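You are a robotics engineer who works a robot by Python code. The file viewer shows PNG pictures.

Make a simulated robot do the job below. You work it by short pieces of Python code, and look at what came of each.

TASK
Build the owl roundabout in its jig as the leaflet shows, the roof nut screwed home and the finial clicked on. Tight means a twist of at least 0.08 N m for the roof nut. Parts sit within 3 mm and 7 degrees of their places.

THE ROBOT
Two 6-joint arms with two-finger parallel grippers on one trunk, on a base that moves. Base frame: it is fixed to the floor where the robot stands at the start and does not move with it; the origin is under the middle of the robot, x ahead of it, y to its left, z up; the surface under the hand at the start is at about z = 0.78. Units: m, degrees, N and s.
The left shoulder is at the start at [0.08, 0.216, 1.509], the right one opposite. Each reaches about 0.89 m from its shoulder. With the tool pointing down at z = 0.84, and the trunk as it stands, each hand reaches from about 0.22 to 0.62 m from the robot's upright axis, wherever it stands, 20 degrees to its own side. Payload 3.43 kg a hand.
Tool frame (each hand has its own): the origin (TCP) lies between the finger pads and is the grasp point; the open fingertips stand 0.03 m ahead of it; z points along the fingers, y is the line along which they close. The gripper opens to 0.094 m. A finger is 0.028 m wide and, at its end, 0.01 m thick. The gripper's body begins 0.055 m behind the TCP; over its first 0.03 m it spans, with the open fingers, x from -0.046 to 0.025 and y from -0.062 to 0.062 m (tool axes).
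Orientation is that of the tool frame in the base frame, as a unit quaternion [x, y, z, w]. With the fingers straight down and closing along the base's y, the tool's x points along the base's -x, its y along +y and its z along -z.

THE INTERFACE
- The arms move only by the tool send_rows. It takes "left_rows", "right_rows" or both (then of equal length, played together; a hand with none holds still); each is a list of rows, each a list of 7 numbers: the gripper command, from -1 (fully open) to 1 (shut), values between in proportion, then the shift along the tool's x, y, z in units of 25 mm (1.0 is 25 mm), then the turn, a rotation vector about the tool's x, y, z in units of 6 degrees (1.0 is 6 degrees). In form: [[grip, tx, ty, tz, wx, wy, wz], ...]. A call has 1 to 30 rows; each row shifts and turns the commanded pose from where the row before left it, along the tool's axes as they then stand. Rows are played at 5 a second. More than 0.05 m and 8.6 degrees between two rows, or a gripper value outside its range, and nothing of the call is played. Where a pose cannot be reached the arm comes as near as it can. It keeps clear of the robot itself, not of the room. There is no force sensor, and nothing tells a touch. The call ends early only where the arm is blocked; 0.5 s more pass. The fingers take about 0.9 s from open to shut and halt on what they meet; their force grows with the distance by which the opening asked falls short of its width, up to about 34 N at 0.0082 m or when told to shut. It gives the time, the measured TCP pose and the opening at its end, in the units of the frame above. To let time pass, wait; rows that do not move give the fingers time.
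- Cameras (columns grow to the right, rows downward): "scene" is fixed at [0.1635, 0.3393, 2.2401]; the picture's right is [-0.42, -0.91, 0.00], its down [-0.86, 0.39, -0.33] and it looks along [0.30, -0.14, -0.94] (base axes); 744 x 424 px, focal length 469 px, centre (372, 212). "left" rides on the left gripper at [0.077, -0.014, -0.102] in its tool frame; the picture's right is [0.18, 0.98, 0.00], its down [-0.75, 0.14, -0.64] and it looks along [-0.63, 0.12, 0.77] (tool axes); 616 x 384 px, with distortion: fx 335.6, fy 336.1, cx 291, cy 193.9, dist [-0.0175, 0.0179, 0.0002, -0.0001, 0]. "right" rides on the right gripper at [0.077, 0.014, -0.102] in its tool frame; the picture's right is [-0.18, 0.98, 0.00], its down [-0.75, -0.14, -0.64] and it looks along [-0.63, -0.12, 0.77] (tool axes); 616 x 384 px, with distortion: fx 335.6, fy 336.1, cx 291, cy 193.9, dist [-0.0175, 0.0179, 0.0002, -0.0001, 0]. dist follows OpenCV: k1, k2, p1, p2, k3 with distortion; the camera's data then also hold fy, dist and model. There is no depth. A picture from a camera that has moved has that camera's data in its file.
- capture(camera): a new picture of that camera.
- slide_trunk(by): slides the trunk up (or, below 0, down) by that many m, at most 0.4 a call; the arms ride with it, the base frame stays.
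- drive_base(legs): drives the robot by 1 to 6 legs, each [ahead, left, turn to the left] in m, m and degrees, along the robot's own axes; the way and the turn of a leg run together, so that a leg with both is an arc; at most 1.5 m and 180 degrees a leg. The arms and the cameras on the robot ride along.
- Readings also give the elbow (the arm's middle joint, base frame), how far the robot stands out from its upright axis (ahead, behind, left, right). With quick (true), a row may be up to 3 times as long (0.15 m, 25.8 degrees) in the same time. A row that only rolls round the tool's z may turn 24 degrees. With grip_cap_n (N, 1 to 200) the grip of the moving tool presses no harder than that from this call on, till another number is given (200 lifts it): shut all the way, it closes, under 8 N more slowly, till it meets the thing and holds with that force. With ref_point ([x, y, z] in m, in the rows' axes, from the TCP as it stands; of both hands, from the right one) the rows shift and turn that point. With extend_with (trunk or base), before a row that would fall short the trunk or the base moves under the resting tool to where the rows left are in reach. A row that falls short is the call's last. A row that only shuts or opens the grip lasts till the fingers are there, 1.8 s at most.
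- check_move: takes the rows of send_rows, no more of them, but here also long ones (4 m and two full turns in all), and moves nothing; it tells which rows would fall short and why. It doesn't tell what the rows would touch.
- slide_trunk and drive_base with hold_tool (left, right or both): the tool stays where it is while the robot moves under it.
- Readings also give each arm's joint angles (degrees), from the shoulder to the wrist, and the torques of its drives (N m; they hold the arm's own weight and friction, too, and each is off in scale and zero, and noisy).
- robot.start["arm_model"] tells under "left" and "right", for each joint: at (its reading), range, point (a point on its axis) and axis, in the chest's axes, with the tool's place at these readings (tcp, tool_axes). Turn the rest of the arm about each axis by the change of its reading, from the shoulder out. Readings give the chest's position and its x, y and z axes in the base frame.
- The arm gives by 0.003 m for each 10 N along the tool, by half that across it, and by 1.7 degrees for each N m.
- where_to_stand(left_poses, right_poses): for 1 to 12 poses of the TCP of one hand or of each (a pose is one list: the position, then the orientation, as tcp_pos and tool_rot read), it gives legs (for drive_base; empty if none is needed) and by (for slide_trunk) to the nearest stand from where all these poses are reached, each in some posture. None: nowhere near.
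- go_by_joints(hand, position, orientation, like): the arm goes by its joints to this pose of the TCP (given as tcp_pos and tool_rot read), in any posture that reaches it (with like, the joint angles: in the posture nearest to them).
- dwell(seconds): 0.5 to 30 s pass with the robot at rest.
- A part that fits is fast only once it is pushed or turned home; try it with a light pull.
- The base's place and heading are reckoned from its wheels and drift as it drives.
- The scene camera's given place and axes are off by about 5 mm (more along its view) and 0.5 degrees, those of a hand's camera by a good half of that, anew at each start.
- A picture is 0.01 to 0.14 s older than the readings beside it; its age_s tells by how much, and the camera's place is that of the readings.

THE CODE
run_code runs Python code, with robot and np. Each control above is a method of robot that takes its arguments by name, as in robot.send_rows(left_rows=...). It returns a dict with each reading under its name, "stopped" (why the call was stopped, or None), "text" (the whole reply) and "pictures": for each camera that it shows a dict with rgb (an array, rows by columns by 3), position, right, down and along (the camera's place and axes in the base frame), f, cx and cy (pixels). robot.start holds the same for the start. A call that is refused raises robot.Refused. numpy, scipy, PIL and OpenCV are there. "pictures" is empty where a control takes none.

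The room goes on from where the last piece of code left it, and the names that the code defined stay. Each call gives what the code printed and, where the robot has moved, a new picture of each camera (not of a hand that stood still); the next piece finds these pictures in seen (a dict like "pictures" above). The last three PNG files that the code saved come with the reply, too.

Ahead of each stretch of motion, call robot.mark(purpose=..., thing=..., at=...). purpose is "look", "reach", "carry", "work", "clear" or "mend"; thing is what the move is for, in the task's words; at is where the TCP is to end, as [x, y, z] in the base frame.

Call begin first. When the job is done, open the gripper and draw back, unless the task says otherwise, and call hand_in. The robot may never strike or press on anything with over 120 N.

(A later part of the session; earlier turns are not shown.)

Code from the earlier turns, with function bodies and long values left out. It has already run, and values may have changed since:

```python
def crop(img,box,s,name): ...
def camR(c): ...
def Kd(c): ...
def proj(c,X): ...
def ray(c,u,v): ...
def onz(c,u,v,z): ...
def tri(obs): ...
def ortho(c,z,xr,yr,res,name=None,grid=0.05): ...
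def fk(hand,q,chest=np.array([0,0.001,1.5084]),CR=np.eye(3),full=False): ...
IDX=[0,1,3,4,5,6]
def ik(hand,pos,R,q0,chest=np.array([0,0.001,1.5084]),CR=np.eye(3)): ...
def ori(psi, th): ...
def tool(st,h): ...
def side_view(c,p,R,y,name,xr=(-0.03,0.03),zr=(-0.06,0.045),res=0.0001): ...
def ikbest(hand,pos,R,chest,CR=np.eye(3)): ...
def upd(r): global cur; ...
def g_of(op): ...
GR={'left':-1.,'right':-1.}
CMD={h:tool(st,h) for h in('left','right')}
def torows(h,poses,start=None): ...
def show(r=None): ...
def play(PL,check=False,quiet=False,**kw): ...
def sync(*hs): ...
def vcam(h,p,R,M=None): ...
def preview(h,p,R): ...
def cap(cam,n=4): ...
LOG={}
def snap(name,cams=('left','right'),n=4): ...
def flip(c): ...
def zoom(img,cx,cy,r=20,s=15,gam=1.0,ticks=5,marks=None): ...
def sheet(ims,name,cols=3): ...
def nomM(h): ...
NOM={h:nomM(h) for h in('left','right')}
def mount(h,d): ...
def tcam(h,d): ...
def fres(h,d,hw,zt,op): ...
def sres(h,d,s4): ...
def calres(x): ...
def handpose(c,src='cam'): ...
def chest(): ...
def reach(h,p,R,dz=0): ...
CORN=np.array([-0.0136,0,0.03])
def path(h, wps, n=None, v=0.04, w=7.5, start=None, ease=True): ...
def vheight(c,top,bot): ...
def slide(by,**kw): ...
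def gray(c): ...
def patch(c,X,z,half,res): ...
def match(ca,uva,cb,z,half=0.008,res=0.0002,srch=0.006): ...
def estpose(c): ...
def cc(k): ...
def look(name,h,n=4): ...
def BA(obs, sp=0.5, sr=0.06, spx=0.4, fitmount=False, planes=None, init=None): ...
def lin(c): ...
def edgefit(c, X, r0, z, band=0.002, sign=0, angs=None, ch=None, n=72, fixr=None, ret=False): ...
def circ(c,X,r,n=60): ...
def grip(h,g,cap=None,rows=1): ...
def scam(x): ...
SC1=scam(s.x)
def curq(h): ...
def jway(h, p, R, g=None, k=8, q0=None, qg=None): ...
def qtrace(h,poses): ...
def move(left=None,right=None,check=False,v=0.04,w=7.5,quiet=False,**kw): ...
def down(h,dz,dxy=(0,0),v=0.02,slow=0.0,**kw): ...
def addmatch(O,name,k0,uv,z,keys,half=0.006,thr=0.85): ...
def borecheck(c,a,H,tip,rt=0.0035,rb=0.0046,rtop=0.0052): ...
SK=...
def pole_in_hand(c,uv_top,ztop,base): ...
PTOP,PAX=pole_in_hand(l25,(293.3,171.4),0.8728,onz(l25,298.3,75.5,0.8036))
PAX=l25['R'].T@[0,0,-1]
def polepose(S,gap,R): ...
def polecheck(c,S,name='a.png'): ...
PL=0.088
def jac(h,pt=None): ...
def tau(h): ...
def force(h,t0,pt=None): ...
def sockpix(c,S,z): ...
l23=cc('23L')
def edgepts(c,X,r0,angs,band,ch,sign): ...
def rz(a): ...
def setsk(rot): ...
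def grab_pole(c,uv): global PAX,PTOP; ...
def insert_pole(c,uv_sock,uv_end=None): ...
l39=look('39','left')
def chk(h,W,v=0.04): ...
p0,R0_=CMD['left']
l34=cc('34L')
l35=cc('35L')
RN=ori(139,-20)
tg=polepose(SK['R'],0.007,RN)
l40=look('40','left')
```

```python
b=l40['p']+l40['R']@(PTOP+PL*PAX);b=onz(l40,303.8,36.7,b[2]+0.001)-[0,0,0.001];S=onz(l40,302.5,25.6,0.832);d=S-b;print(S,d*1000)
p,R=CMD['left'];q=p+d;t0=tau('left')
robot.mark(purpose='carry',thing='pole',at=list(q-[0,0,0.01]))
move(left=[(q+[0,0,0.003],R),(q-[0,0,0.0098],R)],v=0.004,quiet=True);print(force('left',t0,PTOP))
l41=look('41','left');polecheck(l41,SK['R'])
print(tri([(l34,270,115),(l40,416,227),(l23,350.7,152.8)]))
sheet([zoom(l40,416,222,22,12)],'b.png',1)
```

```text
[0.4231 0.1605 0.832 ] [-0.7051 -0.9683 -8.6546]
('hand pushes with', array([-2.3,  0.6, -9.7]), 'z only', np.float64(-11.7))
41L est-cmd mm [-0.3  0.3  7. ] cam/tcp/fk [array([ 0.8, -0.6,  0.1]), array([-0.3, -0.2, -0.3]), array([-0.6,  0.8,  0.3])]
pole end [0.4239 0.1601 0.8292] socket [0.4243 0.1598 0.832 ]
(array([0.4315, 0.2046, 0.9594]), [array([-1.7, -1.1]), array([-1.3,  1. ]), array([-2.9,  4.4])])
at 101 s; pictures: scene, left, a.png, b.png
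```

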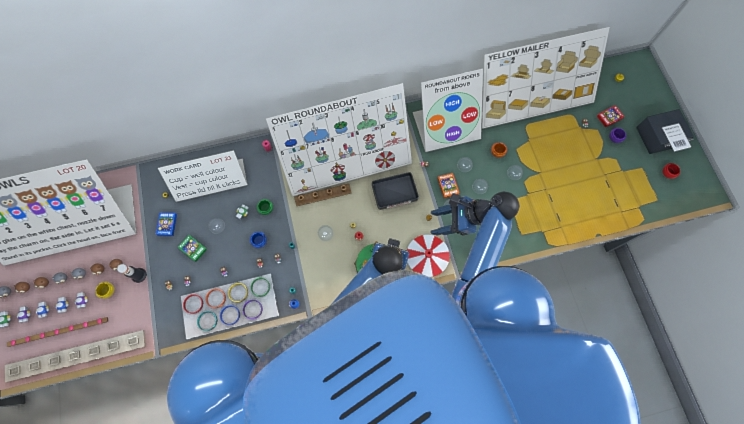

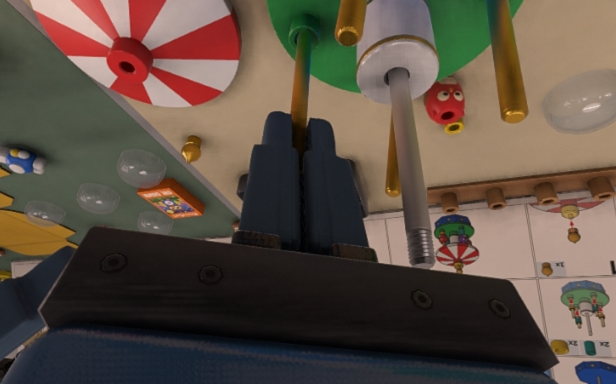

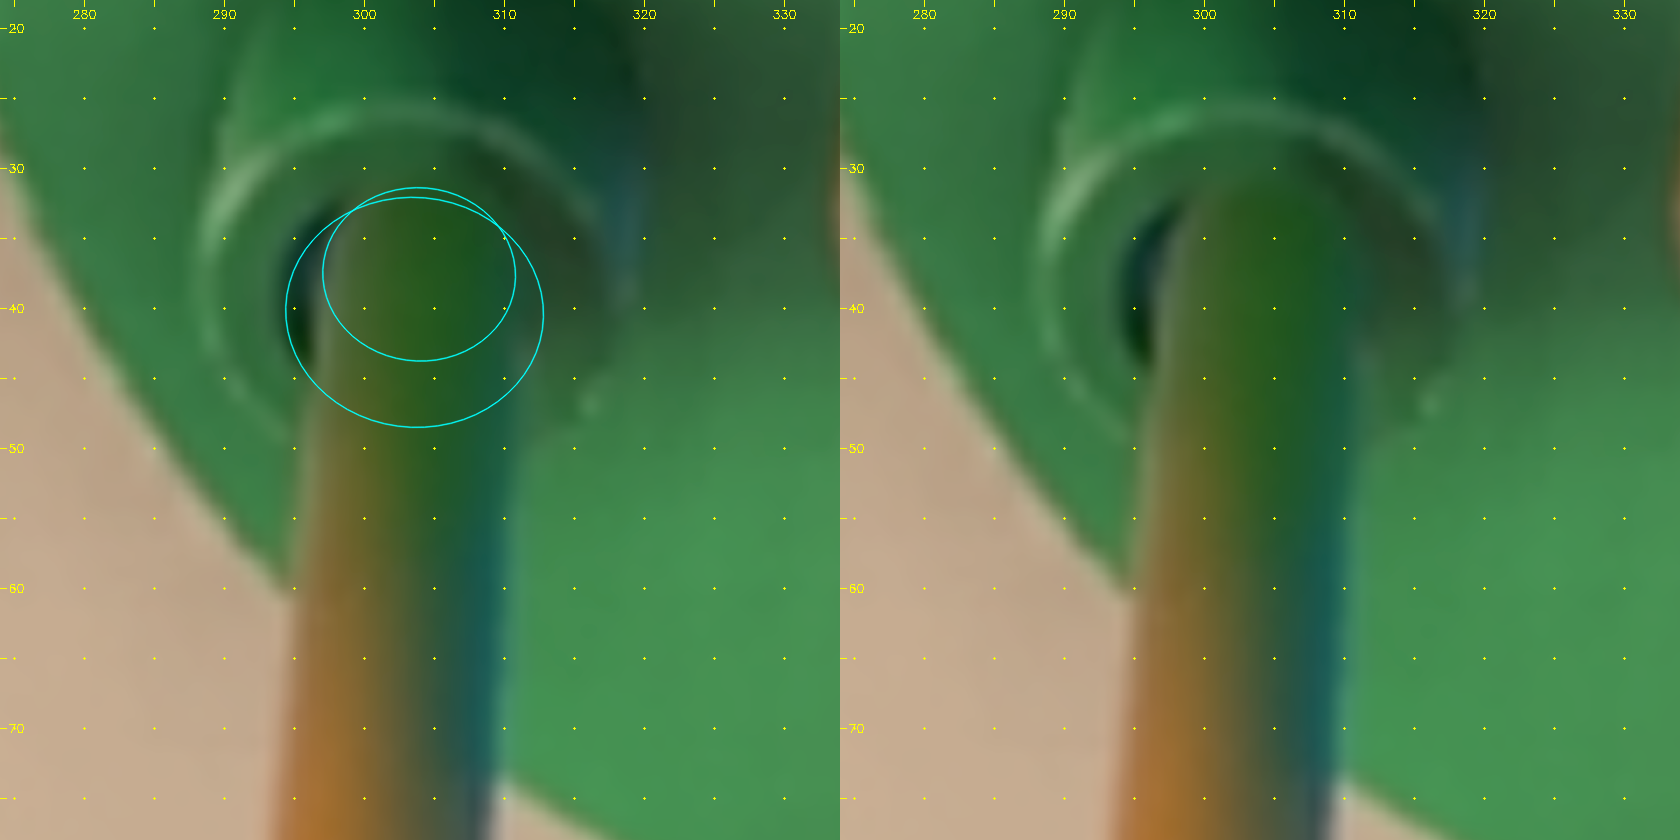

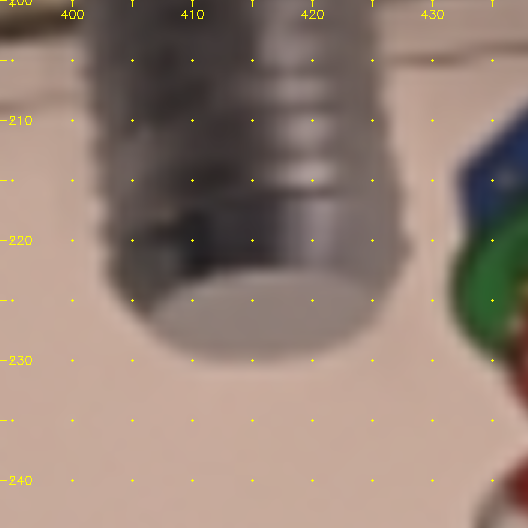

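```python
p,R=CMD['left'];b=l41['p']+l41['R']@(PTOP+PL*PAX)
d=onz(l41,303,39.5,b[2])-onz(l41,303.8,35.9,b[2]);print(d*1000)
robot.mark(purpose='mend',thing='pole',at=list(p+[0,0,0.005]))
move(left=[(p+[0,0,0.010],R),(p+d*0.8+[0,0,0.012],R)],v=0.004,quiet=True);print(force('left',t0,PTOP))
l42=look('42','left');polecheck(l42,SK['R']);c42=look('42','right')
sheet([zoom(c42,*proj(c42,SK['R'])[0],30,14,gam=0.8)],'b.png',1)
```

```text
[ 1.7128 -1.4521  0.    ]
('hand pushes with', array([-0.6,  2.1,  2.3]), 'z only', np.float64(0.4))
42L est-cmd mm [ 0.4 -0.7 -6.8] cam/tcp/fk [array([-0.5, -0.2,  0.4]), array([ 0.8, -0.3, -0.1]), array([-0.3,  0.5, -0.3])]
pole end [0.4251 0.1588 0.8343] socket [0.4243 0.1598 0.832 ]
42R est-cmd mm [-0.4 -0.2  0.3] cam/tcp/fk [array([ 1.8, -0.9,  0. ]), array([-0.8,  0.3,  0.5]), array([-1. ,  0.5, -0.5])]
at 103 s; pictures: scene, left, a.png, b.png
```

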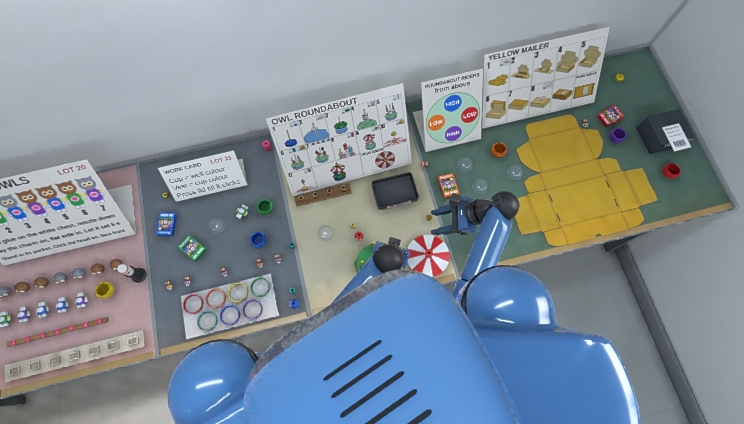

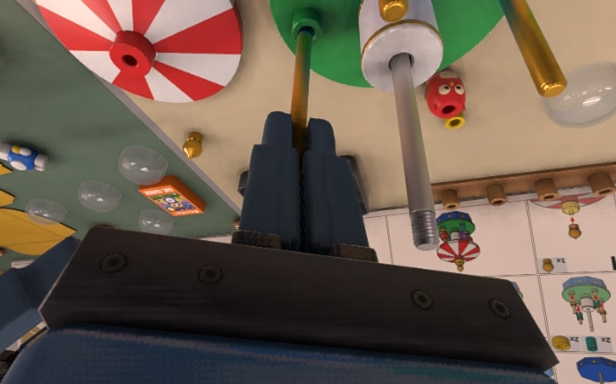

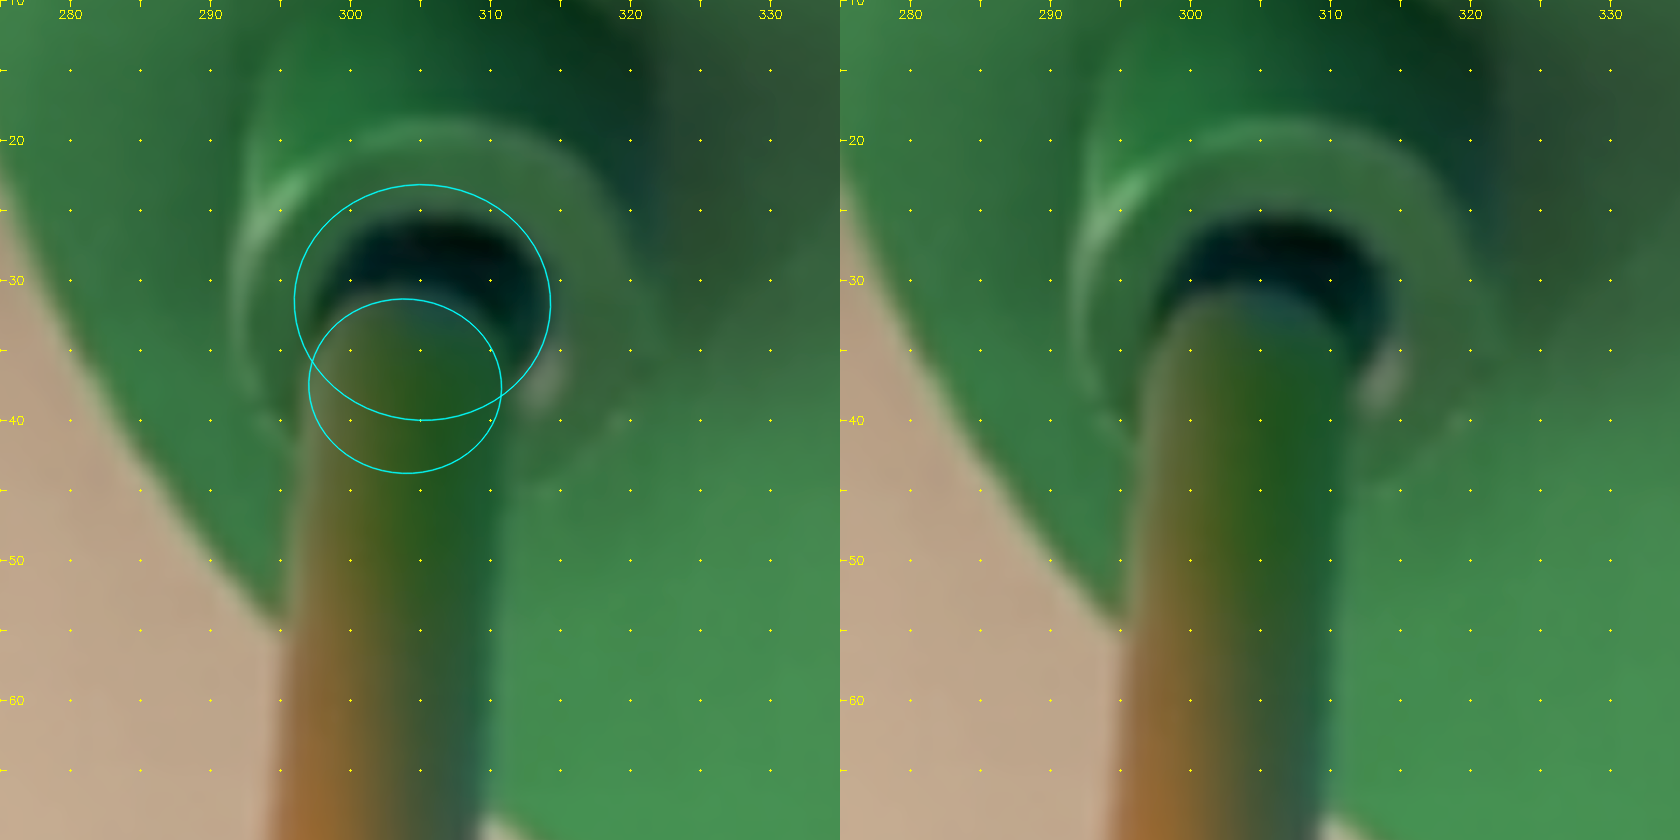

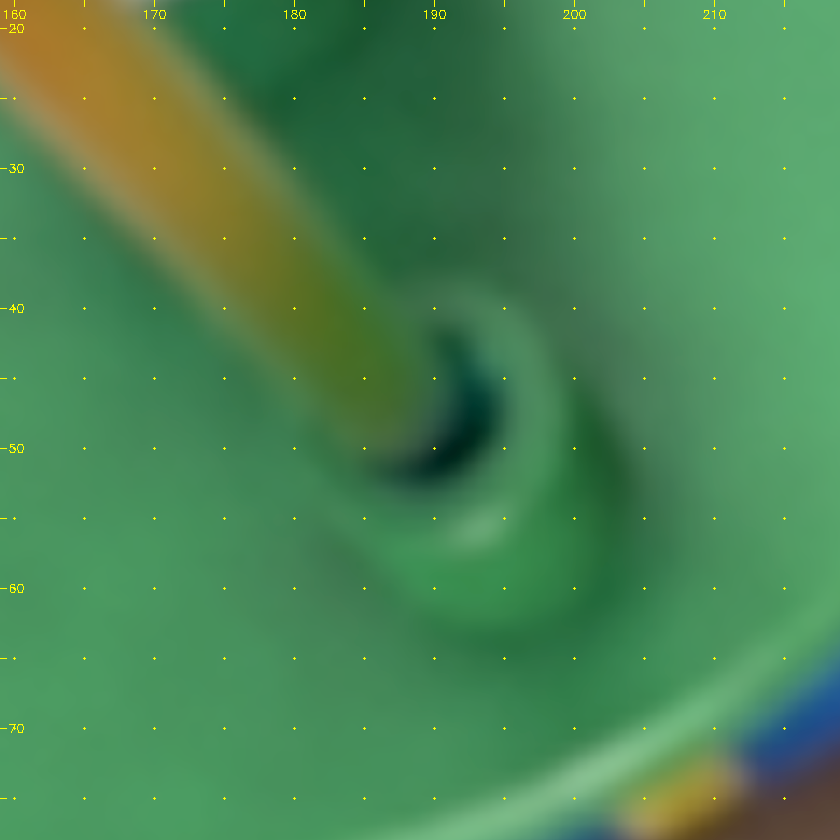

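```python
E,e=tri([(l42,304,36.7),(c42,186.6,45.8)]);S,e2=tri([(l42,306.2,32.8),(c42,190,47.6)]);print(E,e,S,e2,(S-E)*1000)
d=S-E;assert np.linalg.norm(d[:2])<0.003
p,R=CMD['left'];q=p+np.r_[d[:2],0]
robot.mark(purpose='mend',thing='pole',at=list(q-[0,0,0.013]))
move(left=[(q-[0,0,0.001],R,1,0.002),(q-[0,0,0.013],R)],v=0.004,quiet=True);print(force('left',t0,PTOP))
l43=look('43','left');polecheck(l43,SK['R'])
```

```text
[0.4243 0.1595 0.8362] [array([0.3, 0.2]), array([-0. ,  0.2])] [0.4255 0.1598 0.8313] [array([0., 0.]), array([-0.,  0.])] [ 1.2038  0.3071 -4.9088]
('hand pushes with', array([-0.2,  0.4,  0. ]), 'z only', np.float64(-0.4))
43L est-cmd mm [0.4 0.8 0.8] cam/tcp/fk [array([ 0.1, -0.3, -1.1]), array([ 0.7, -0.3,  0.9]), array([-0.8,  0.6,  0.1])]
pole end [0.4267 0.1598 0.8221] socket [0.4243 0.1598 0.832 ]
at 104 s; pictures: scene, left, a.png
```

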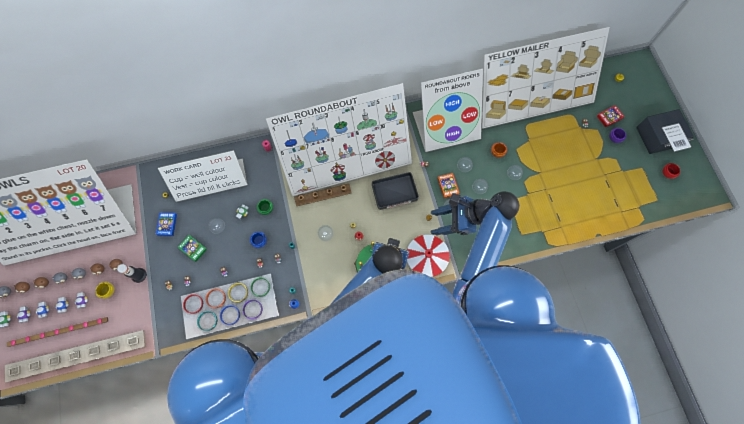

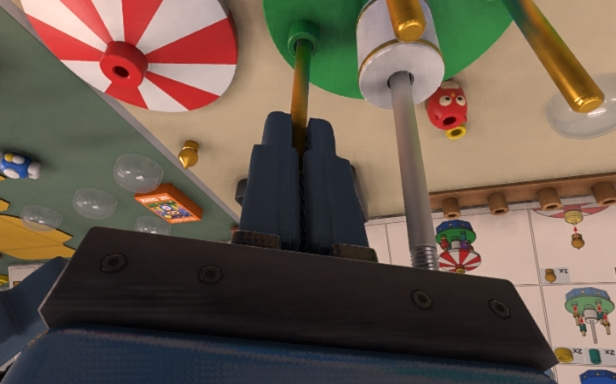

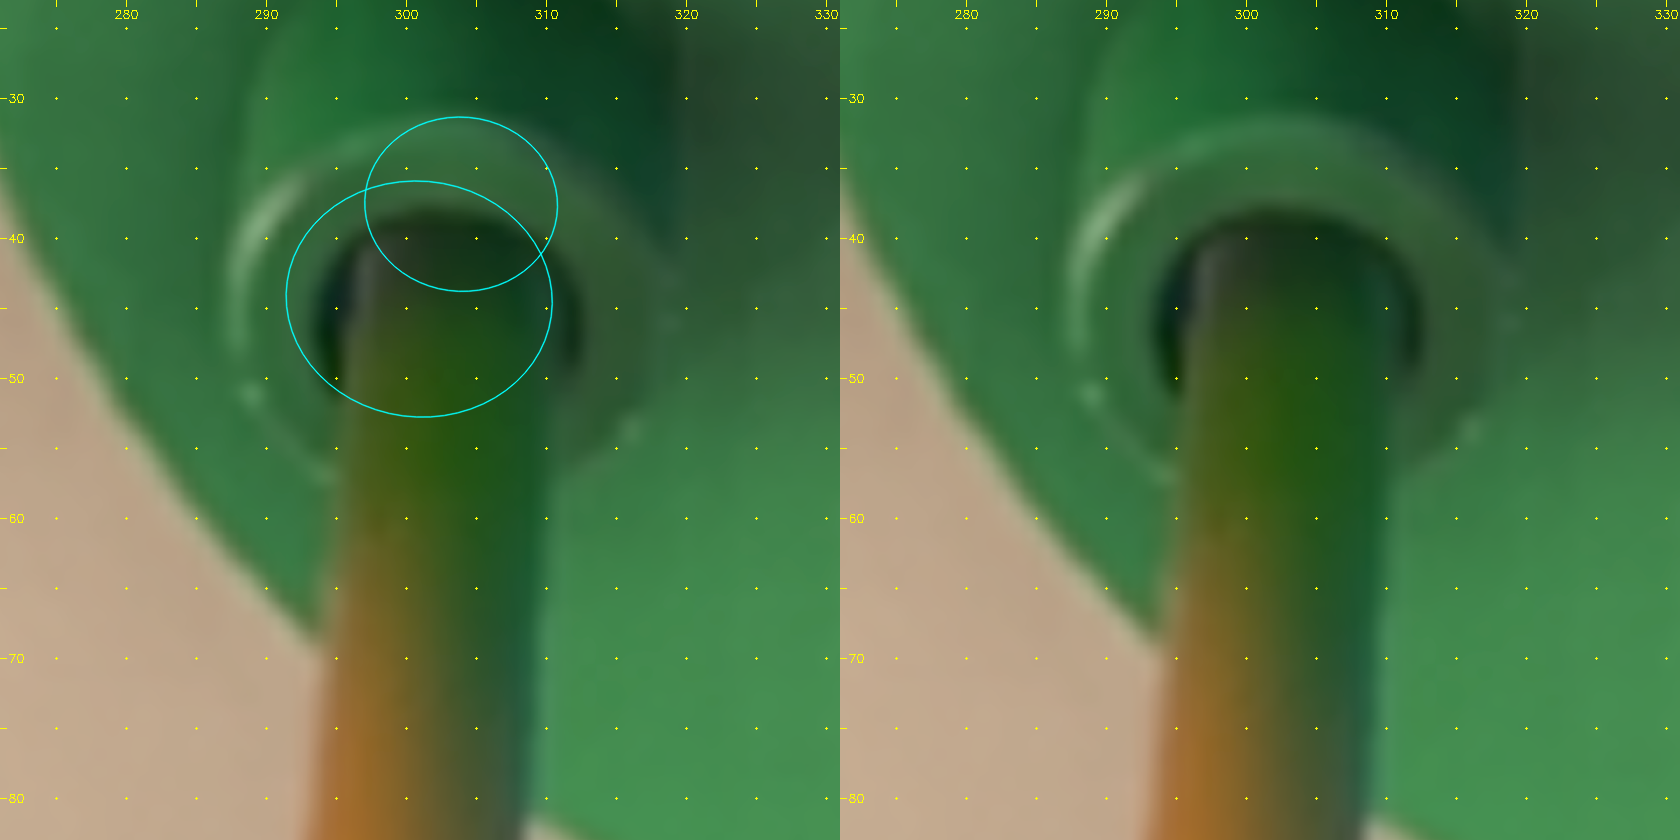

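```python
l17=cc('17L');l18=cc('18L');c5=cc('5R');c4=cc('4R');l8=cc('8L');l38=cc('38L')
RED=np.array([0.5439,0.2184,0.810])
ims=[zoom(l23,100,155,36,6),zoom(l17,66,198,36,6),zoom(l35,352,122,36,6),zoom(l38,349,148,36,6),zoom(l23,38,150,36,6),zoom(l18,470,48,36,6),zoom(l8,35,274,36,6),zoom(c4,95,222,36,6)]
sheet(ims,'a.png',4)
S3=LOG['3S'];S1=LOG['1S']
sheet([zoom(S1,358.8,235.5,9,26),zoom(S1,293.6,303.5,9,26),zoom(S3,474.5,253.5,9,26),zoom(S3,487.5,247.5,9,26)],'b.png',4)
```

```text
at 104 s; pictures: a.png, b.png
```

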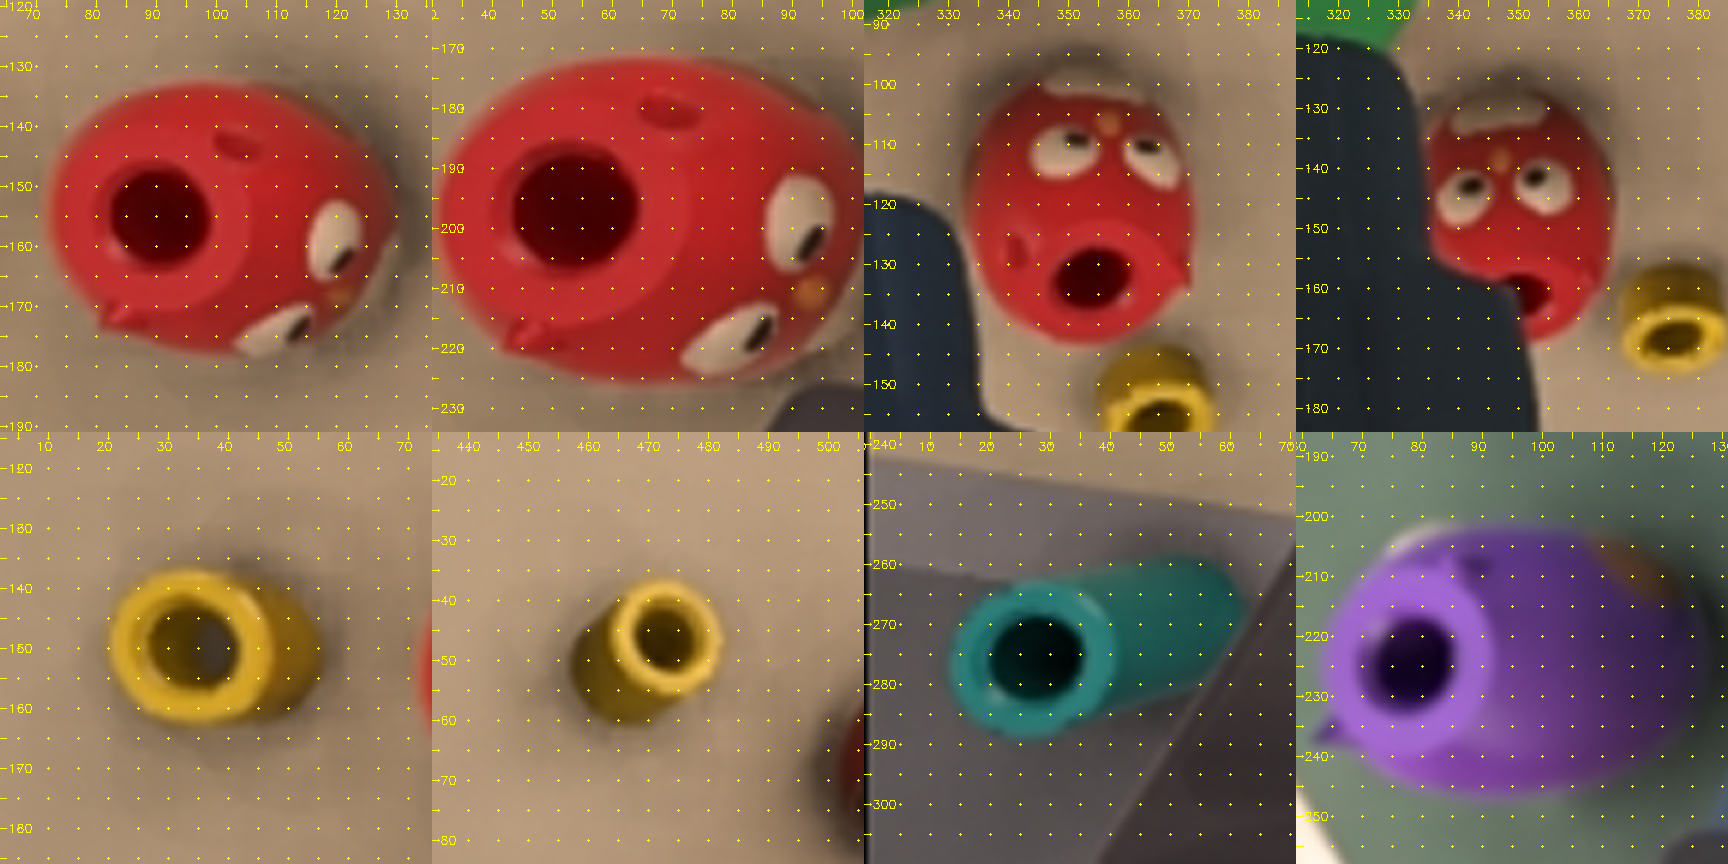

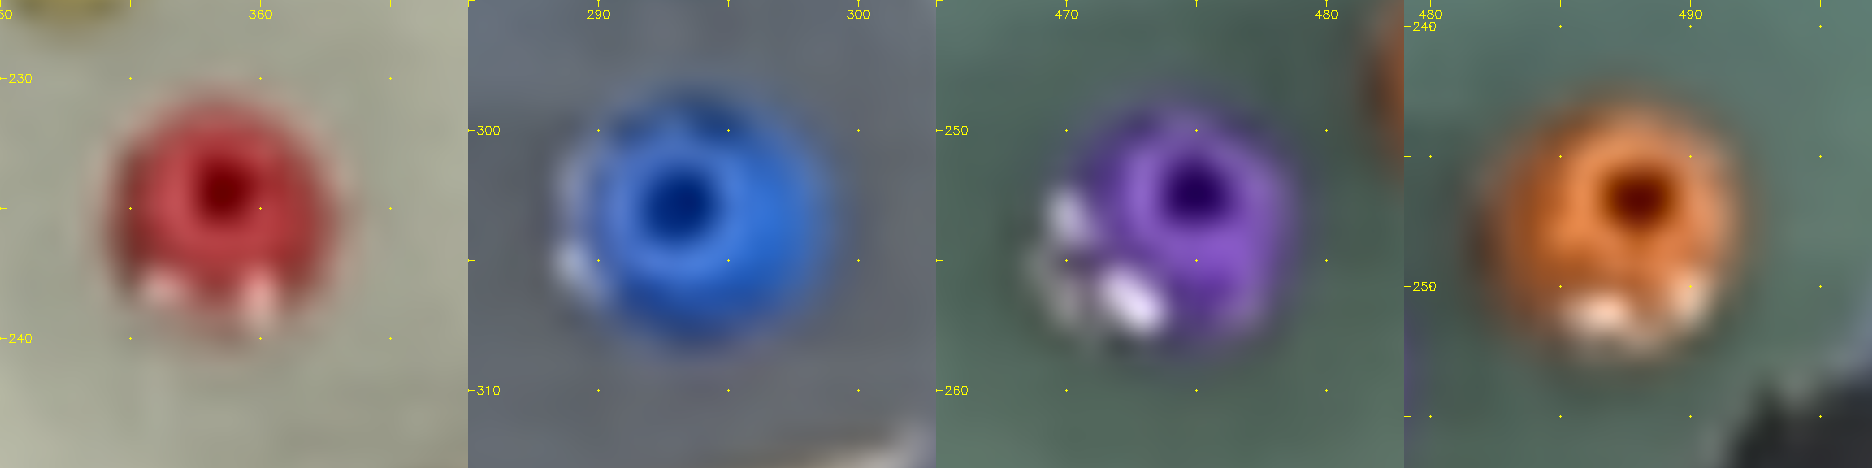

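```python
def azi(v): return np.degrees(np.arctan2(v[1],v[0]))
RT,e=tri([(l23,90.3,155),(l17,53,196.5),(l35,353.8,132.3)]);print('red top',RT,e)
e1=tri([(l23,121.5,162),(l35,351.5,109.3),(l38,342,143)]);e2=tri([(l23,113.5,173.5),(l35,363.2,110.3),(l38,353,141.3)]);print(e1,e2,'face',azi(e1[0]-e2[0]),azi((e1[0]+e2[0])/2-RT))
print('red r',np.linalg.norm(onz(l23,100,132.5,0.795)-onz(l23,101,178,0.795))/2)
YT,e=tri([(l23,34,149.3),(l18,473,46.3),(l38,375.6,168.3)]);print('yellow top',YT,e,edgefit(l23,YT,0.007,YT[2],band=0.0012,ch=[1,1,-1],sign=-1),edgefit(l23,YT-[0,0,.001],0.0043,YT[2]-.001,band=0.0008,ch=[1,1,0],sign=1))
T2,e=tri([(l8,27.3,275.8),(SC1,291.4,244.5)]);print('teal2',T2,e)
for z in(0.803,0.806,0.809): T=onz(l8,27.3,275.8,z);print(T,onz(l8,53,266.5,0.778),edgefit(l8,T,0.007,z,band=0.0012,ch=[-1,1,1],sign=-1)[1])
def face(eyeA,eyeB,z=0.802): return azi(onz(SC1,*eyeA,z)-onz(SC1,*eyeB,z))
print('scene faces',face((356.2,238.1),(359.9,238.4)),face((288.9,302),(289,305.3)),face((470,253.3),(472.6,256.4)),face((486.5,251),(489.8,250.2)))
print('purple ears',azi(onz(c4,85,207.5,0.812)-onz(c4,62.5,237,0.812)))
```

```text
red top [0.5406 0.2168 0.8126] [array([-0.8,  0.7]), array([0.6, 1. ]), array([-1.3,  0.2])]
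(array([0.5273, 0.2195, 0.8032]), [array([-1.2,  1.3]), array([-1.2, -0.5]), array([-0.2,  0.1])]) (array([0.5316, 0.227 , 0.8024]), [array([-1.1,  1.3]), array([-1.1, -0.3]), array([-0.3, -0.1])]) face -119.7792451109168 149.8141189414304
red r 0.013988371911219597
yellow top [0.5859 0.2182 0.7875] [array([-0.9, -0.1]), array([ 0.5, -0.6]), array([ 0.1, -0.9])] (array([0.5854, 0.2185, 0.7875]), np.float64(0.007757053440591199), np.float64(0.0881644980649372)) (array([0.5857, 0.2186, 0.7865]), np.float64(0.0046062700799139955), np.float64(0.06416544912897049))
teal2 [0.6047 0.4229 0.8072] [array([0., 0.]), array([-0., -0.])]
[0.6071 0.4234 0.803 ] [0.6055 0.4213 0.778 ] 0.007876215417625428
[0.6054 0.423  0.806 ] [0.6055 0.4213 0.778 ] 0.007780120053432308
[0.6036 0.4226 0.809 ] [0.6055 0.4213 0.778 ] 0.007680118532048676
scene faces 59.713560527319814 -20.323086504702424 11.411415614296228 78.29006174765001
purple ears 4.632923241423292
at 104 s; pictures: none, as the robot has not moved
```

```python
def boxes(h,w):
    B=[(-.0145,.0145,s*w/2,s*(w/2+.010),.007,.031) for s in(1,-1)]+[(-.018,.018,s*w/2,s*(w/2+.015),-.055,.007) for s in(1,-1)]
    B+=[(-.046,.025,-.062,.062,-.085,-.055),(-.046,.032,-.05,.05,-.14,-.085),(.02,.085,-.03,.03,-.14,-.108),(-.045,.045,-.045,.045,-.25,-.14)]
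    return np.array([[min(b[0],b[1]),min(b[2],b[3]),b[4],max(b[0],b[1]),max(b[2],b[3]),b[5]] for b in B])
def cyl(x,y,r,z1,z0=0.778):
    a=np.linspace(0,2*np.pi,max(6,int(r*700)),endpoint=False);zs=np.r_[np.arange(z1,z0,-0.006)]
    return np.vstack([np.c_[x+r*np.cos(a),y+r*np.sin(a),np.full(len(a),z)] for z in zs]+[np.c_[x+r/2*np.cos(a),y+r/2*np.sin(a),np.full(len(a),z1)]])
def clear(h,p,R,w,obs):
    out=(9,None);B=boxes(h,w);t,C=NOM[h]
    for n,X in obs.items():
        Y=(X-p)@R
        if np.linalg.norm(Y,axis=1).min()>0.3: continue
        d=np.linalg.norm(np.maximum(np.maximum(B[:,None,:3]-Y,Y-B[:,None,3:]),0),axis=2).min()
        Z=(Y-t)@C.T;d=min(d,np.linalg.norm(np.maximum(np.maximum([-.022,-.022,-.03]-Z,Z-[.022,.022,.006]),0),axis=1).min())
        if d<out[0]: out=(d,n)
    zc=min((p+R@np.array([b[i],b[1+j],b[2+k]]))[2] for b in B[4:] for i in(0,3) for j in(0,3) for k in(0,3))-0.778
    zc=min(zc,min((p+R@(t+C.T@np.array([a,b,c_])))[2] for a in(-.022,.022) for b in(-.022,.022) for c_ in(-.03,.006))-0.778)
    return (round(out[0]*1000),out[1]) if out[0]<zc else (round(zc*1000),'table')
def sp(u,v,z): return onz(SC1,u,v,z)[:2]
OB={'shaft':cyl(0.4316,0.2047,0.004,0.960),'drum':cyl(0.4316,0.2047,0.017,0.875),'deck':cyl(0.4316,0.2047,0.066,0.821),
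 'roof':np.vstack([cyl(0.391,0.046,0.07,0.79),cyl(0.391,0.046,0.04,0.802),cyl(0.391,0.046,0.012,0.835)]),'finial':cyl(0.5015,-0.013,0.009,0.81),
 'dome1':cyl(*sp(325,233,0.79),0.026,0.806),'dome2':cyl(0.506,-0.1,0.026,0.806),'bluecup':cyl(*sp(258.5,240,0.8),0.026,0.812),'greencup':cyl(*sp(264.5,207.5,0.8),0.026,0.812),
 'lowl1':cyl(*sp(278,258,0.785),0.018,0.793),'lowl2':cyl(*sp(259.5,263,0.785),0.018,0.793),'ring':cyl(*sp(260.5,286.5,0.785),0.032,0.795),'ring2':cyl(*sp(252,309,0.785),0.032,0.795),
 'body':cyl(0.435,-0.215,0.025,0.80),'tray':np.vstack([cyl(*sp(u,v,0.8),0.006,0.803) for u,v in[(372,181),(375,195),(379,209),(398,204),(418,199),(414,186),(411,172)]])}
for n in SK: OB['pole'+n]=cyl(*SK[n][:2],0.006,0.909)
PARTS={'red':(0.5406,0.2168,0.014,0.8126),'blue':(0.4312,0.4864,0.014,0.8126),'purple':(0.3321,-0.0872,0.014,0.8126),'orange':(0.3312,-0.1334,0.014,0.8126),'teal1':(0.4696,0.4754,0.008,0.807),'teal2':(0.6047,0.4229,0.008,0.807),'yel1':(0.5857,0.2184,0.008,0.788)}
for n,v in PARTS.items(): OB[n]=cyl(*v)
def ik1(h,p,R,ch=None,CR=None):
    # closed form, usual elbow and wrist
    if ch is None: ch,CR=chest()
    s=1 if h=='left' else -1
    w=CR.T@(p-0.205*R[:,2]-ch)-[0.0796,0.2156*s,0];a=np.arctan2(w[1],w[0]);r=np.hypot(w[0],w[1]);D=np.hypot(r,w[2])
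    if D>0.678: return None
    L1,L2=0.3642,0.3197
    el=np.arccos((D*D-L1*L1-L2*L2)/(2*L1*L2));b=np.arctan2(r,-w[2])-np.arctan2(L2*np.sin(el),L1+L2*np.cos(el))
    q0=[np.degrees(a)*s,np.degrees(b)-5.9,0,np.degrees(el)+12.4,0,-90,0];best=None
    for q7 in(0,120,-120):
        q0[6]=q7;q,e=ik(h,p,R,q0,ch,CR)
        if e<0.5 and q[5]<0: return q
    return None
G=np.array([-0.003,0,0.021])
def okq(q): return q is not None and q[0]>-56 and q[5]>-112 and abs(q[6])<168
import time
def search(name,pole,delta,zg,zseat,w,excl,hands=('left','right'),ths=(-20,0,20,35,45),extra={}):
    x,y=PARTS[name][:2];out=[]
    for h in hands:
      for th in ths:
        for ps in range(0,360,15):
            R=ori(ps,th);p=np.array([x,y,zg])-R@G
            c1_=clear(h,p,R,w+0.012,{k:v for k,v in OB.items() if k!=name and k not in excl})
            if c1_[0]<4: continue
            R2=ori(ps+delta,th);p2=np.r_[SK[pole][:2],zseat]-R2@G
            c2_=clear(h,p2,R2,w+0.01,{k:v for k,v in {**OB,**extra}.items() if k not in excl+[name,'pole'+pole]})
            if c2_[0]<4: continue
            q1=ik1(h,p,R)
            if not okq(q1): continue
            q2=ik1(h,p2,R2)
            if not okq(q2): continue
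            q3=ik1(h,np.r_[SK[pole][:2],0.94]-R2@G,R2)
            if not okq(q3): continue
            print(name,h,'th',th,'psi',ps,'->',ps+delta,c1_,c2_,q1[IDX].round(),q3[IDX].round())
t_=time.time();sp_=['teal1','teal2','yel1']
search('red','R',110,0.794,0.862,0.028,sp_);search('blue','F',-80,0.794,0.880,0.028,sp_);search('purple','N',73,0.794,0.880,0.028,sp_);search('orange','L',-88,0.794,0.862,0.028,sp_);print(time.time()-t_)
```

```text
red left th 0 psi 345 -> 455 (8, 'poleF') (7, 'drum') [ -36.   22.   55.    0.  -77. -148.] [ -52.   15.   92.    0. -107.  -22.]
red right th 0 psi 345 -> 455 (8, 'poleF') (7, 'drum') [ -22.   10.   72.    0.  -82. -154.] [ -16.  -10.  121.    0. -111.   91.]
blue left th -20 psi 105 -> 25 (50, 'ring') (6, 'drum') [ 12. -24. 103.  20. -75. -81.] [ -34.   18.   85.   20. -109. -104.]
blue left th 0 psi 225 -> 145 (75, 'ring2') (7, 'drum') [ -9. -20. 103.   0. -83.  65.] [ -44.   14.   93.    0. -107.   20.]
blue left th 0 psi 240 -> 160 (69, 'ring') (13, 'shaft') [ -9. -20. 103.   0. -83.  80.] [ -44.   15.   93.    0. -107.   35.]
blue left th 0 psi 255 -> 175 (61, 'ring') (13, 'shaft') [ -9. -20. 103.   0. -83.  95.] [ -44.   15.   93.    0. -107.   50.]
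blue left th 0 psi 270 -> 190 (56, 'ring') (9, 'drum') [ -9. -20. 103.   0. -83. 110.] [ -45.   15.   92.    0. -107.   65.]
blue left th 35 psi 285 -> 205 (37, 'ring2') (6, 'drum') [ 26. -24.  98.  36. -78.  80.] [ -29.   21.   77.   34. -110.   73.]
blue left th 45 psi 285 -> 205 (22, 'ring2') (8, 'drum') [ 36. -22.  92.  45. -83.  69.] [ -26.   23.   68.   42. -111.   70.]
blue left th 45 psi 300 -> 220 (23, 'ring2') (4, 'drum') [ 37. -27.  95.  48. -72.  77.] [ -24.   16.   78.   45. -104.   83.]
purple right th -20 psi 60 -> 133 (13, 'orange') (4, 'drum') [ 23. -11.  93. -20. -81.  89.] [ -46.  -19.  126.  -20. -103.   77.]
purple right th -20 psi 75 -> 148 (19, 'orange') (11, 'drum') [ 24. -14.  96. -19. -76.  74.] [-44. -22. 128. -18. -97.  62.]
purple right th -20 psi 90 -> 163 (23, 'orange') (16, 'drum') [ 26. -17.  98. -17. -70.  58.] [-41. -25. 130. -15. -91.  45.]
purple right th -20 psi 105 -> 178 (17, 'orange') (16, 'drum') [ 30. -19. 100. -12. -64.  38.] [-36. -27. 131.  -9. -86.  27.]
purple right th -20 psi 120 -> 193 (11, 'orange') (10, 'drum') [ 35. -20. 101.  -6. -61.  16.] [-30. -28. 132.  -2. -84.   6.]
purple right th -20 psi 135 -> 208 (4, 'orange') (5, 'drum') [ 40. -21. 101.   2. -60.  -7.] [-23. -28. 132.   5. -85. -15.]
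purple right th 0 psi 255 -> 328 (12, 'orange') (8, 'drum') [  39.   -9.   94.   -0.  -85. -125.] [ -27.  -14.  125.    0. -111. -131.]
purple right th 0 psi 270 -> 343 (18, 'orange') (13, 'shaft') [  39.   -9.   94.   -0.  -85. -140.] [ -27.  -14.  125.    0. -111. -146.]
purple right th 0 psi 285 -> 358 (10, 'orange') (12, 'shaft') [  39.   -8.   93.   -0.  -85. -155.] [ -28.  -14.  124.    0. -111. -161.]
purple right th 20 psi 255 -> 328 (14, 'orange') (5, 'drum') [  25.  -14.   96.  -19.  -76. -107.] [ -43.  -21.  128.  -18.  -97. -120.]
purple right th 20 psi 270 -> 343 (19, 'orange') (11, 'drum') [  27.  -16.   98.  -17.  -70. -124.] [ -40.  -24.  130.  -14.  -92. -136.]
purple right th 20 psi 285 -> 358 (12, 'orange') (12, 'drum') [  31.  -18.  100.  -12.  -65. -143.] [ -35.  -26.  131.   -9.  -87. -154.]
purple right th 35 psi 270 -> 343 (19, 'orange') (13, 'drum') [  16.  -19.   95.  -35.  -63. -104.] [ -53.  -30.  129.  -30.  -80. -120.]
purple right th 35 psi 285 -> 358 (11, 'orange') (13, 'drum') [  22.  -23.   98.  -30.  -51. -123.] [ -45.  -35.  131.  -21.  -68. -141.]
purple right th 45 psi 285 -> 358 (12, 'orange') (16, 'drum') [  15.  -25.   94.  -47.  -47. -104.] [ -53.  -39.  128.  -35.  -59. -125.]
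purple right th 45 psi 300 -> 373 (6, 'orange') (11, 'drum') [  27.  -28.   96.  -34.  -29. -134.] [ -34.  -42.  129.  -11.  -43. -164.]
22.986355543136597
at 104 s; pictures: none, as the robot has not moved
```

```python
def okq(q): return q is not None and q[0]>-56 and q[5]>-114 and abs(q[6])<168
search('red','R',110,0.794,0.875,0.028,sp_,ths=(-20,-10,0,10,20,35,45,55));print()
search('orange','L',-88,0.794,0.875,0.028,sp_+['purple'],hands=('right',),ths=(-20,-10,0,10,20,35,45,55))
```

```text
red left th 0 psi 0 -> 110 (15, 'poleF') (5, 'drum') [ -36.   22.   56.    0.  -77. -133.] [ -52.   15.   92.    0. -107.   -7.]
red left th 0 psi 345 -> 455 (8, 'poleF') (11, 'drum') [ -36.   22.   55.    0.  -77. -148.] [ -52.   15.   92.    0. -107.  -22.]
red right th 0 psi 345 -> 455 (8, 'poleF') (11, 'drum') [ -22.   10.   72.    0.  -82. -154.] [ -16.  -10.  121.    0. -111.   91.]

orange right th -20 psi 195 -> 107 (75, 'body') (9, 'drum') [ 58.  -6.  88.  20. -81. -87.] [ -45.   -3.  111.  -21. -113.  100.]
orange right th -20 psi 210 -> 122 (72, 'body') (4, 'drum') [  58.   -2.   85.   20.  -86. -101.] [ -46.   -6.  114.  -21. -109.   86.]
orange right th -10 psi 195 -> 107 (73, 'body') (7, 'shaft') [ 51.  -5.  89.  10. -82. -78.] [ -39.   -4.  114.  -11. -112.   97.]
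orange right th 0 psi 0 -> -88 (70, 'body') (12, 'shaft') [ 44.  -3.  88.  -0. -85. 126.] [ -31.   -4.  116.    0. -111.  -72.]
orange right th 0 psi 15 -> -73 (67, 'body') (6, 'drum') [ 44.  -3.  88.  -0. -85. 111.] [ -31.   -4.  116.    0. -111.  -87.]
orange right th 0 psi 330 -> 242 (84, 'roof') (10, 'drum') [ 44.  -3.  88.  -0. -85. 155.] [ -31.   -5.  116.    0. -111.  -42.]
orange right th 0 psi 345 -> 257 (77, 'body') (13, 'shaft') [ 44.  -3.  88.  -0. -85. 141.] [ -31.   -5.  116.    0. -111.  -57.]
orange right th 10 psi 15 -> -73 (69, 'body') (4, 'drum') [ 50.  -5.  89.  10. -82. 103.] [ -38.   -4.  115.  -11. -112.  -84.]
orange right th 20 psi 15 -> -73 (71, 'body') (4, 'drum') [ 57.  -6.  88.  20. -81.  94.] [ -44.   -3.  112.  -21. -114.  -81.]
at 104 s; pictures: none, as the robot has not moved
```

```python
G=np.array([-0.003,0,0.021])
def scan(name,h,th,pos,w,excl,psis,Gp=G,top=None):
    for ps in psis:
        R=ori(ps,th);p=np.array(pos)-R@Gp;q=ik1(h,p,R)
        qt=ik1(h,np.r_[pos[:2],top]-R@Gp,R) if top else None
        print(name,h,ps,clear(h,p,R,w,{k:v for k,v in OB.items() if k not in excl}),None if q is None else q[IDX].round(),None if qt is None else qt[IDX].round())
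scan('teal1','left',35,(0.4696,0.4754,0.797),0.032,['teal1'],(-60,-75,-90,-105,-120,-135))
scan('teal2','left',35,(0.6047,0.4229,0.797),0.032,['teal2'],(-75,-90,-105,-120,-135))
scan('N','left',35,(*SK['N'][:2],0.851),0.028,['poleN'],(-50,-60,-70,-80,-90),top=0.94)
scan('F','left',35,(*SK['F'][:2],0.851),0.028,['poleF'],(-110,-120,-130,-140),top=0.94)
scan('yel1','right',35,(0.5857,0.2184,0.7815),0.03,['yel1'],(40,55,70,85,100,115),CORN)
scan('R','right',35,(*SK['R'][:2],0.8355),0.028,['poleR'],(40,55,70,85,100),CORN,top=0.93)
```

```text
teal1 left -60 (0, 'blue') [ 19. -23.  99.  36. -65.  99.] None
teal1 left -75 (0, 'blue') [ 21. -19.  95.  36. -76.  86.] None
teal1 left -90 (0, 'blue') [ 21. -14.  91.  35. -85.  75.] None
teal1 left -105 (0, 'blue') [ 19.  -9.  87.  32. -93.  65.] None
teal1 left -120 (0, 'blue') [ 15.  -4.  83.  28. -99.  54.] None
teal1 left -135 (0, 'blue') [  12.   -0.   78.   24. -104.   44.] None
teal2 left -75 (23, 'bluecup') [  8.   2.  76.  36. -70.  97.] None
teal2 left -90 (19, 'lowl1') [  9.   7.  69.  36. -78.  83.] None
teal2 left -105 (14, 'lowl1') [  9.  14.  61.  34. -85.  70.] None
teal2 left -120 (9, 'lowl1') [  7.  20.  51.  31. -89.  58.] None
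teal2 left -135 (8, 'lowl1') [  5.  27.  39.  26. -91.  45.] None
N left -50 (1, 'drum') [ -61.  -14.  102.  -15.  -55. -154.] [ -61.  -14.  118.  -13.  -71. -158.]
N left -60 (0, 'drum') [ -56.  -15.  102.   -5.  -53. -172.] None
N left -70 (1, 'drum') [-51. -15. 102.   6. -53. 170.] [-51. -15. 119.   5. -69. 171.]
N left -80 (0, 'drum') [-46. -14. 101.  16. -56. 152.] [-46. -14. 118.  14. -71. 156.]
N left -90 (0, 'drum') [-42. -12. 100.  23. -61. 136.] [-42. -12. 116.  21. -76. 143.]
F left -110 (0, 'drum') [-28.   5.  82.  34. -77. 104.] [-28.   5.  98.  33. -90. 113.]
F left -120 (0, 'drum') [-28.   9.  77.  35. -82.  95.] [-28.   8.  94.  35. -95. 104.]
F left -130 (2, 'drum') [-28.  13.  72.  35. -87.  86.] [ -28.   12.   89.   36. -100.   95.]
F left -140 (0, 'drum') [-28.  17.  66.  34. -91.  77.] [ -28.   15.   85.   36. -105.   86.]
yel1 right 40 (0, 'poleF') [-11.   2.  76.  27. -52. 128.] None
yel1 right 55 (0, 'red') [ -8.   6.  71.  34. -61. 109.] None
yel1 right 70 (0, 'red') [ -6.  11.  64.  36. -69.  94.] None
yel1 right 85 (1, 'red') [ -5.  18.  55.  36. -76.  79.] None
yel1 right 100 (1, 'red') [ -6.  25.  43.  34. -80.  65.] None
yel1 right 115 (3, 'red') None None
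R right 40 (0, 'drum') [  6. -24. 109.  31. -67. 116.] [  6. -25. 127.  29. -81. 124.]
R right 55 (0, 'drum') [  9. -20. 106.  34. -78. 100.] [  9. -20. 123.  34. -92. 110.]
R right 70 (5, 'drum') [ 10. -15. 102.  35. -88.  88.] [  10.  -15.  119.   36. -102.   97.]
R right 85 (7, 'drum') [  9. -10.  98.  34. -97.  76.] [   9.  -10.  115.   36. -111.   86.]
R right 100 (3, 'drum') [   7.   -5.   93.   31. -104.   66.] None
at 104 s; pictures: none, as the robot has not moved
```

```python
scan('teal1','left',35,(0.4696,0.4754,0.795),0.028,['teal1'],(-30,-40,-50,-60,-75,-90),CORN)
scan('teal2','left',35,(0.6047,0.4229,0.795),0.03,['teal2'],(-90,-105,-120),CORN)
for z in(0.852,0.86,0.865):
  scan('N%.3f'%z,'left',35,(*SK['N'][:2],z),0.023,['poleN'],(-75,-85,-95,-105),CORN)
  scan('F%.3f'%z,'left',35,(*SK['F'][:2],z),0.023,['poleF'],(-100,-115,-130,-140),CORN)
scan('yel1','right',35,(0.5857,0.2184,0.7815),0.025,['yel1'],(85,95,105),CORN)
scan('R','right',35,(*SK['R'][:2],0.8365),0.023,['poleR'],(70,80,90),CORN,top=0.93)
```

```text
teal1 left -30 (6, 'blue') [  2. -31. 105.  18. -42. 149.] None
teal1 left -40 (4, 'blue') [  9. -29. 104.  28. -50. 128.] None
teal1 left -50 (1, 'blue') [ 14. -27. 103.  33. -58. 113.] None
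teal1 left -60 (0, 'blue') [ 18. -24. 101.  35. -66. 102.] None
teal1 left -75 (0, 'blue') [ 20. -19.  98.  36. -77.  88.] None
teal1 left -90 (0, 'blue') [ 20. -14.  94.  35. -87.  77.] None
teal2 left -90 (28, 'lowl1') [  9.   7.  72.  36. -80.  85.] None
teal2 left -105 (25, 'lowl1') [  8.  13.  64.  34. -86.  72.] None
teal2 left -120 (20, 'lowl1') [  7.  19.  56.  31. -91.  60.] None
N0.852 left -75 (2, 'drum') [-49. -14. 104.  11. -57. 161.] None
N0.852 left -85 (5, 'drum') [-45. -13. 103.  19. -61. 145.] None
N0.852 left -95 (4, 'drum') [-41. -11. 102.  26. -66. 131.] None
N0.852 left -105 (2, 'drum') [-38.  -8.  99.  30. -72. 119.] None
F0.852 left -100 (3, 'drum') [-30.   2.  88.  31. -73. 116.] None
F0.852 left -115 (5, 'drum') [-29.   7.  83.  34. -81. 101.] None
F0.852 left -130 (1, 'drum') [-28.  12.  75.  35. -89.  88.] None
F0.852 left -140 (1, 'drum') [-28.  16.  70.  34. -93.  79.] None
N0.860 left -75 (2, 'drum') [-49. -14. 106.  10. -58. 162.] None
N0.860 left -85 (5, 'drum') [-45. -13. 105.  19. -62. 146.] None
N0.860 left -95 (7, 'drum') [-41. -11. 103.  25. -67. 132.] None
N0.860 left -105 (5, 'drum') [-38.  -8. 101.  30. -73. 120.] None
F0.860 left -100 (7, 'drum') [-30.   2.  90.  31. -74. 117.] None
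F0.860 left -115 (5, 'drum') [-29.   7.  84.  34. -83. 102.] None
F0.860 left -130 (1, 'drum') [-28.  12.  77.  35. -90.  88.] None
F0.860 left -140 (1, 'drum') [-28.  16.  72.  34. -94.  80.] None
N0.865 left -75 (3, 'drum') [-49. -14. 107.  10. -59. 162.] None
N0.865 left -85 (5, 'drum') [-45. -13. 106.  19. -63. 146.] None
N0.865 left -95 (7, 'drum') [-41. -11. 104.  25. -68. 132.] None
N0.865 left -105 (6, 'drum') [-38.  -8. 102.  30. -74. 121.] None
F0.865 left -100 (7, 'drum') [-30.   2.  91.  31. -75. 118.] None
F0.865 left -115 (5, 'drum') [-29.   7.  85.  34. -83. 103.] None
F0.865 left -130 (3, 'drum') [-28.  12.  78.  35. -91.  89.] None
F0.865 left -140 (2, 'drum') [-28.  16.  73.  34. -95.  80.] None
yel1 right 85 (3, 'red') [ -5.  18.  55.  36. -76.  79.] None
yel1 right 95 (4, 'red') [ -6.  22.  47.  35. -79.  70.] None
yel1 right 105 (3, 'red') [ -6.  28.  37.  33. -80.  61.] None
R right 70 (5, 'drum') [ 10. -15. 102.  35. -88.  88.] [  10.  -15.  119.   36. -102.   97.]
R right 80 (8, 'drum') [ 10. -12.  99.  34. -94.  80.] [  10.  -12.  116.   36. -108.   90.]
R right 90 (6, 'drum') [  9.  -8.  96.  33. -99.  73.] [   9.   -8.  113.   36. -113.   83.]
at 104 s; pictures: none, as the robot has not moved
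```

```python
p,R=CMD['left']
robot.mark(purpose='clear',thing='pole',at=list(p+[0,0,0.08]))
play({'left':[(p,R,g_of(0.0235))]},quiet=True)
RS=ori(-38,35);tg=np.array([0.4696,0.4754,0.845])-RS@CORN
p1=p+[0,0,0.036];p2=p+[0.012,0.0,0.082];p3=p+[0.025,0.07,0.082]
ch,CR=chest();q2,_e=ik('left',p3,R,curq('left'),ch,CR)
W=[(p1,R,GR['left'],0.02),(p2,R),(p3,R)]+jway('left',tg,RS,q0=q2,qg=[6,-30,0,110,25,-55,140])
print([w[0].round(3) for w in W])
robot.mark(purpose='reach',thing='teal spacer',at=list(tg))
move(left=W,w=8.3)
l44=look('44','left');c44=look('44','right')
T1=np.array([0.4696,0.4754,0.807])
sheet([zoom(l44,*proj(l44,T1)[0],60,8,marks=[proj(l44,T1)])],'a.png',1)
```

```text
[array([0.423, 0.163, 0.956]), array([0.435, 0.163, 1.002]), array([0.448, 0.233, 1.002]), array([0.467, 0.265, 0.979]), array([0.481, 0.298, 0.958]), array([0.489, 0.331, 0.939]), array([0.492, 0.364, 0.922]), array([0.491, 0.395, 0.908]), array([0.485, 0.425, 0.895]), array([0.477, 0.453, 0.885]), array([0.465, 0.479, 0.877])]
left tcp [0.4637 0.478  0.8763] err mm [-1.1 -1.1 -1.1] deg [0.04 0.07 0.33] open 0.0234 q [7.1, -32.2, 0.0, 114.6, 23.4, -54.7, 136.9] tau [0.78, -1.33, -1.18, 6.93, 0.34, 0.5, -0.17]
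right tcp [0.4343 0.0001 0.9678] err mm [-1.1  0.5  0.5] deg [0.11 0.05 0.1 ] open 0.0484 q [38.0, -1.6, 0.0, 103.9, 43.9, -113.1, 83.4] tau [-1.62, 7.68, -0.7, 6.25, 0.71, -0.04, -0.05]
t 111.2 stopped None chest [0.1026, 0.3623, 1.4484] base [0.1044, 0.3621, -10.9]
44L est-cmd mm [-2.1 -1.5 -1.3] cam/tcp/fk [array([ 0.2, -0.5,  0.1]), array([1. , 0.4, 0.2]), array([-1.2,  0.2, -0.3])]
44R est-cmd mm [-0.3  0.1  0.1] cam/tcp/fk [array([ 1.8, -0.9,  0. ]), array([-0.9,  0.4,  0.4]), array([-1. ,  0.5, -0.5])]
at 111 s; pictures: scene, left, a.png
```

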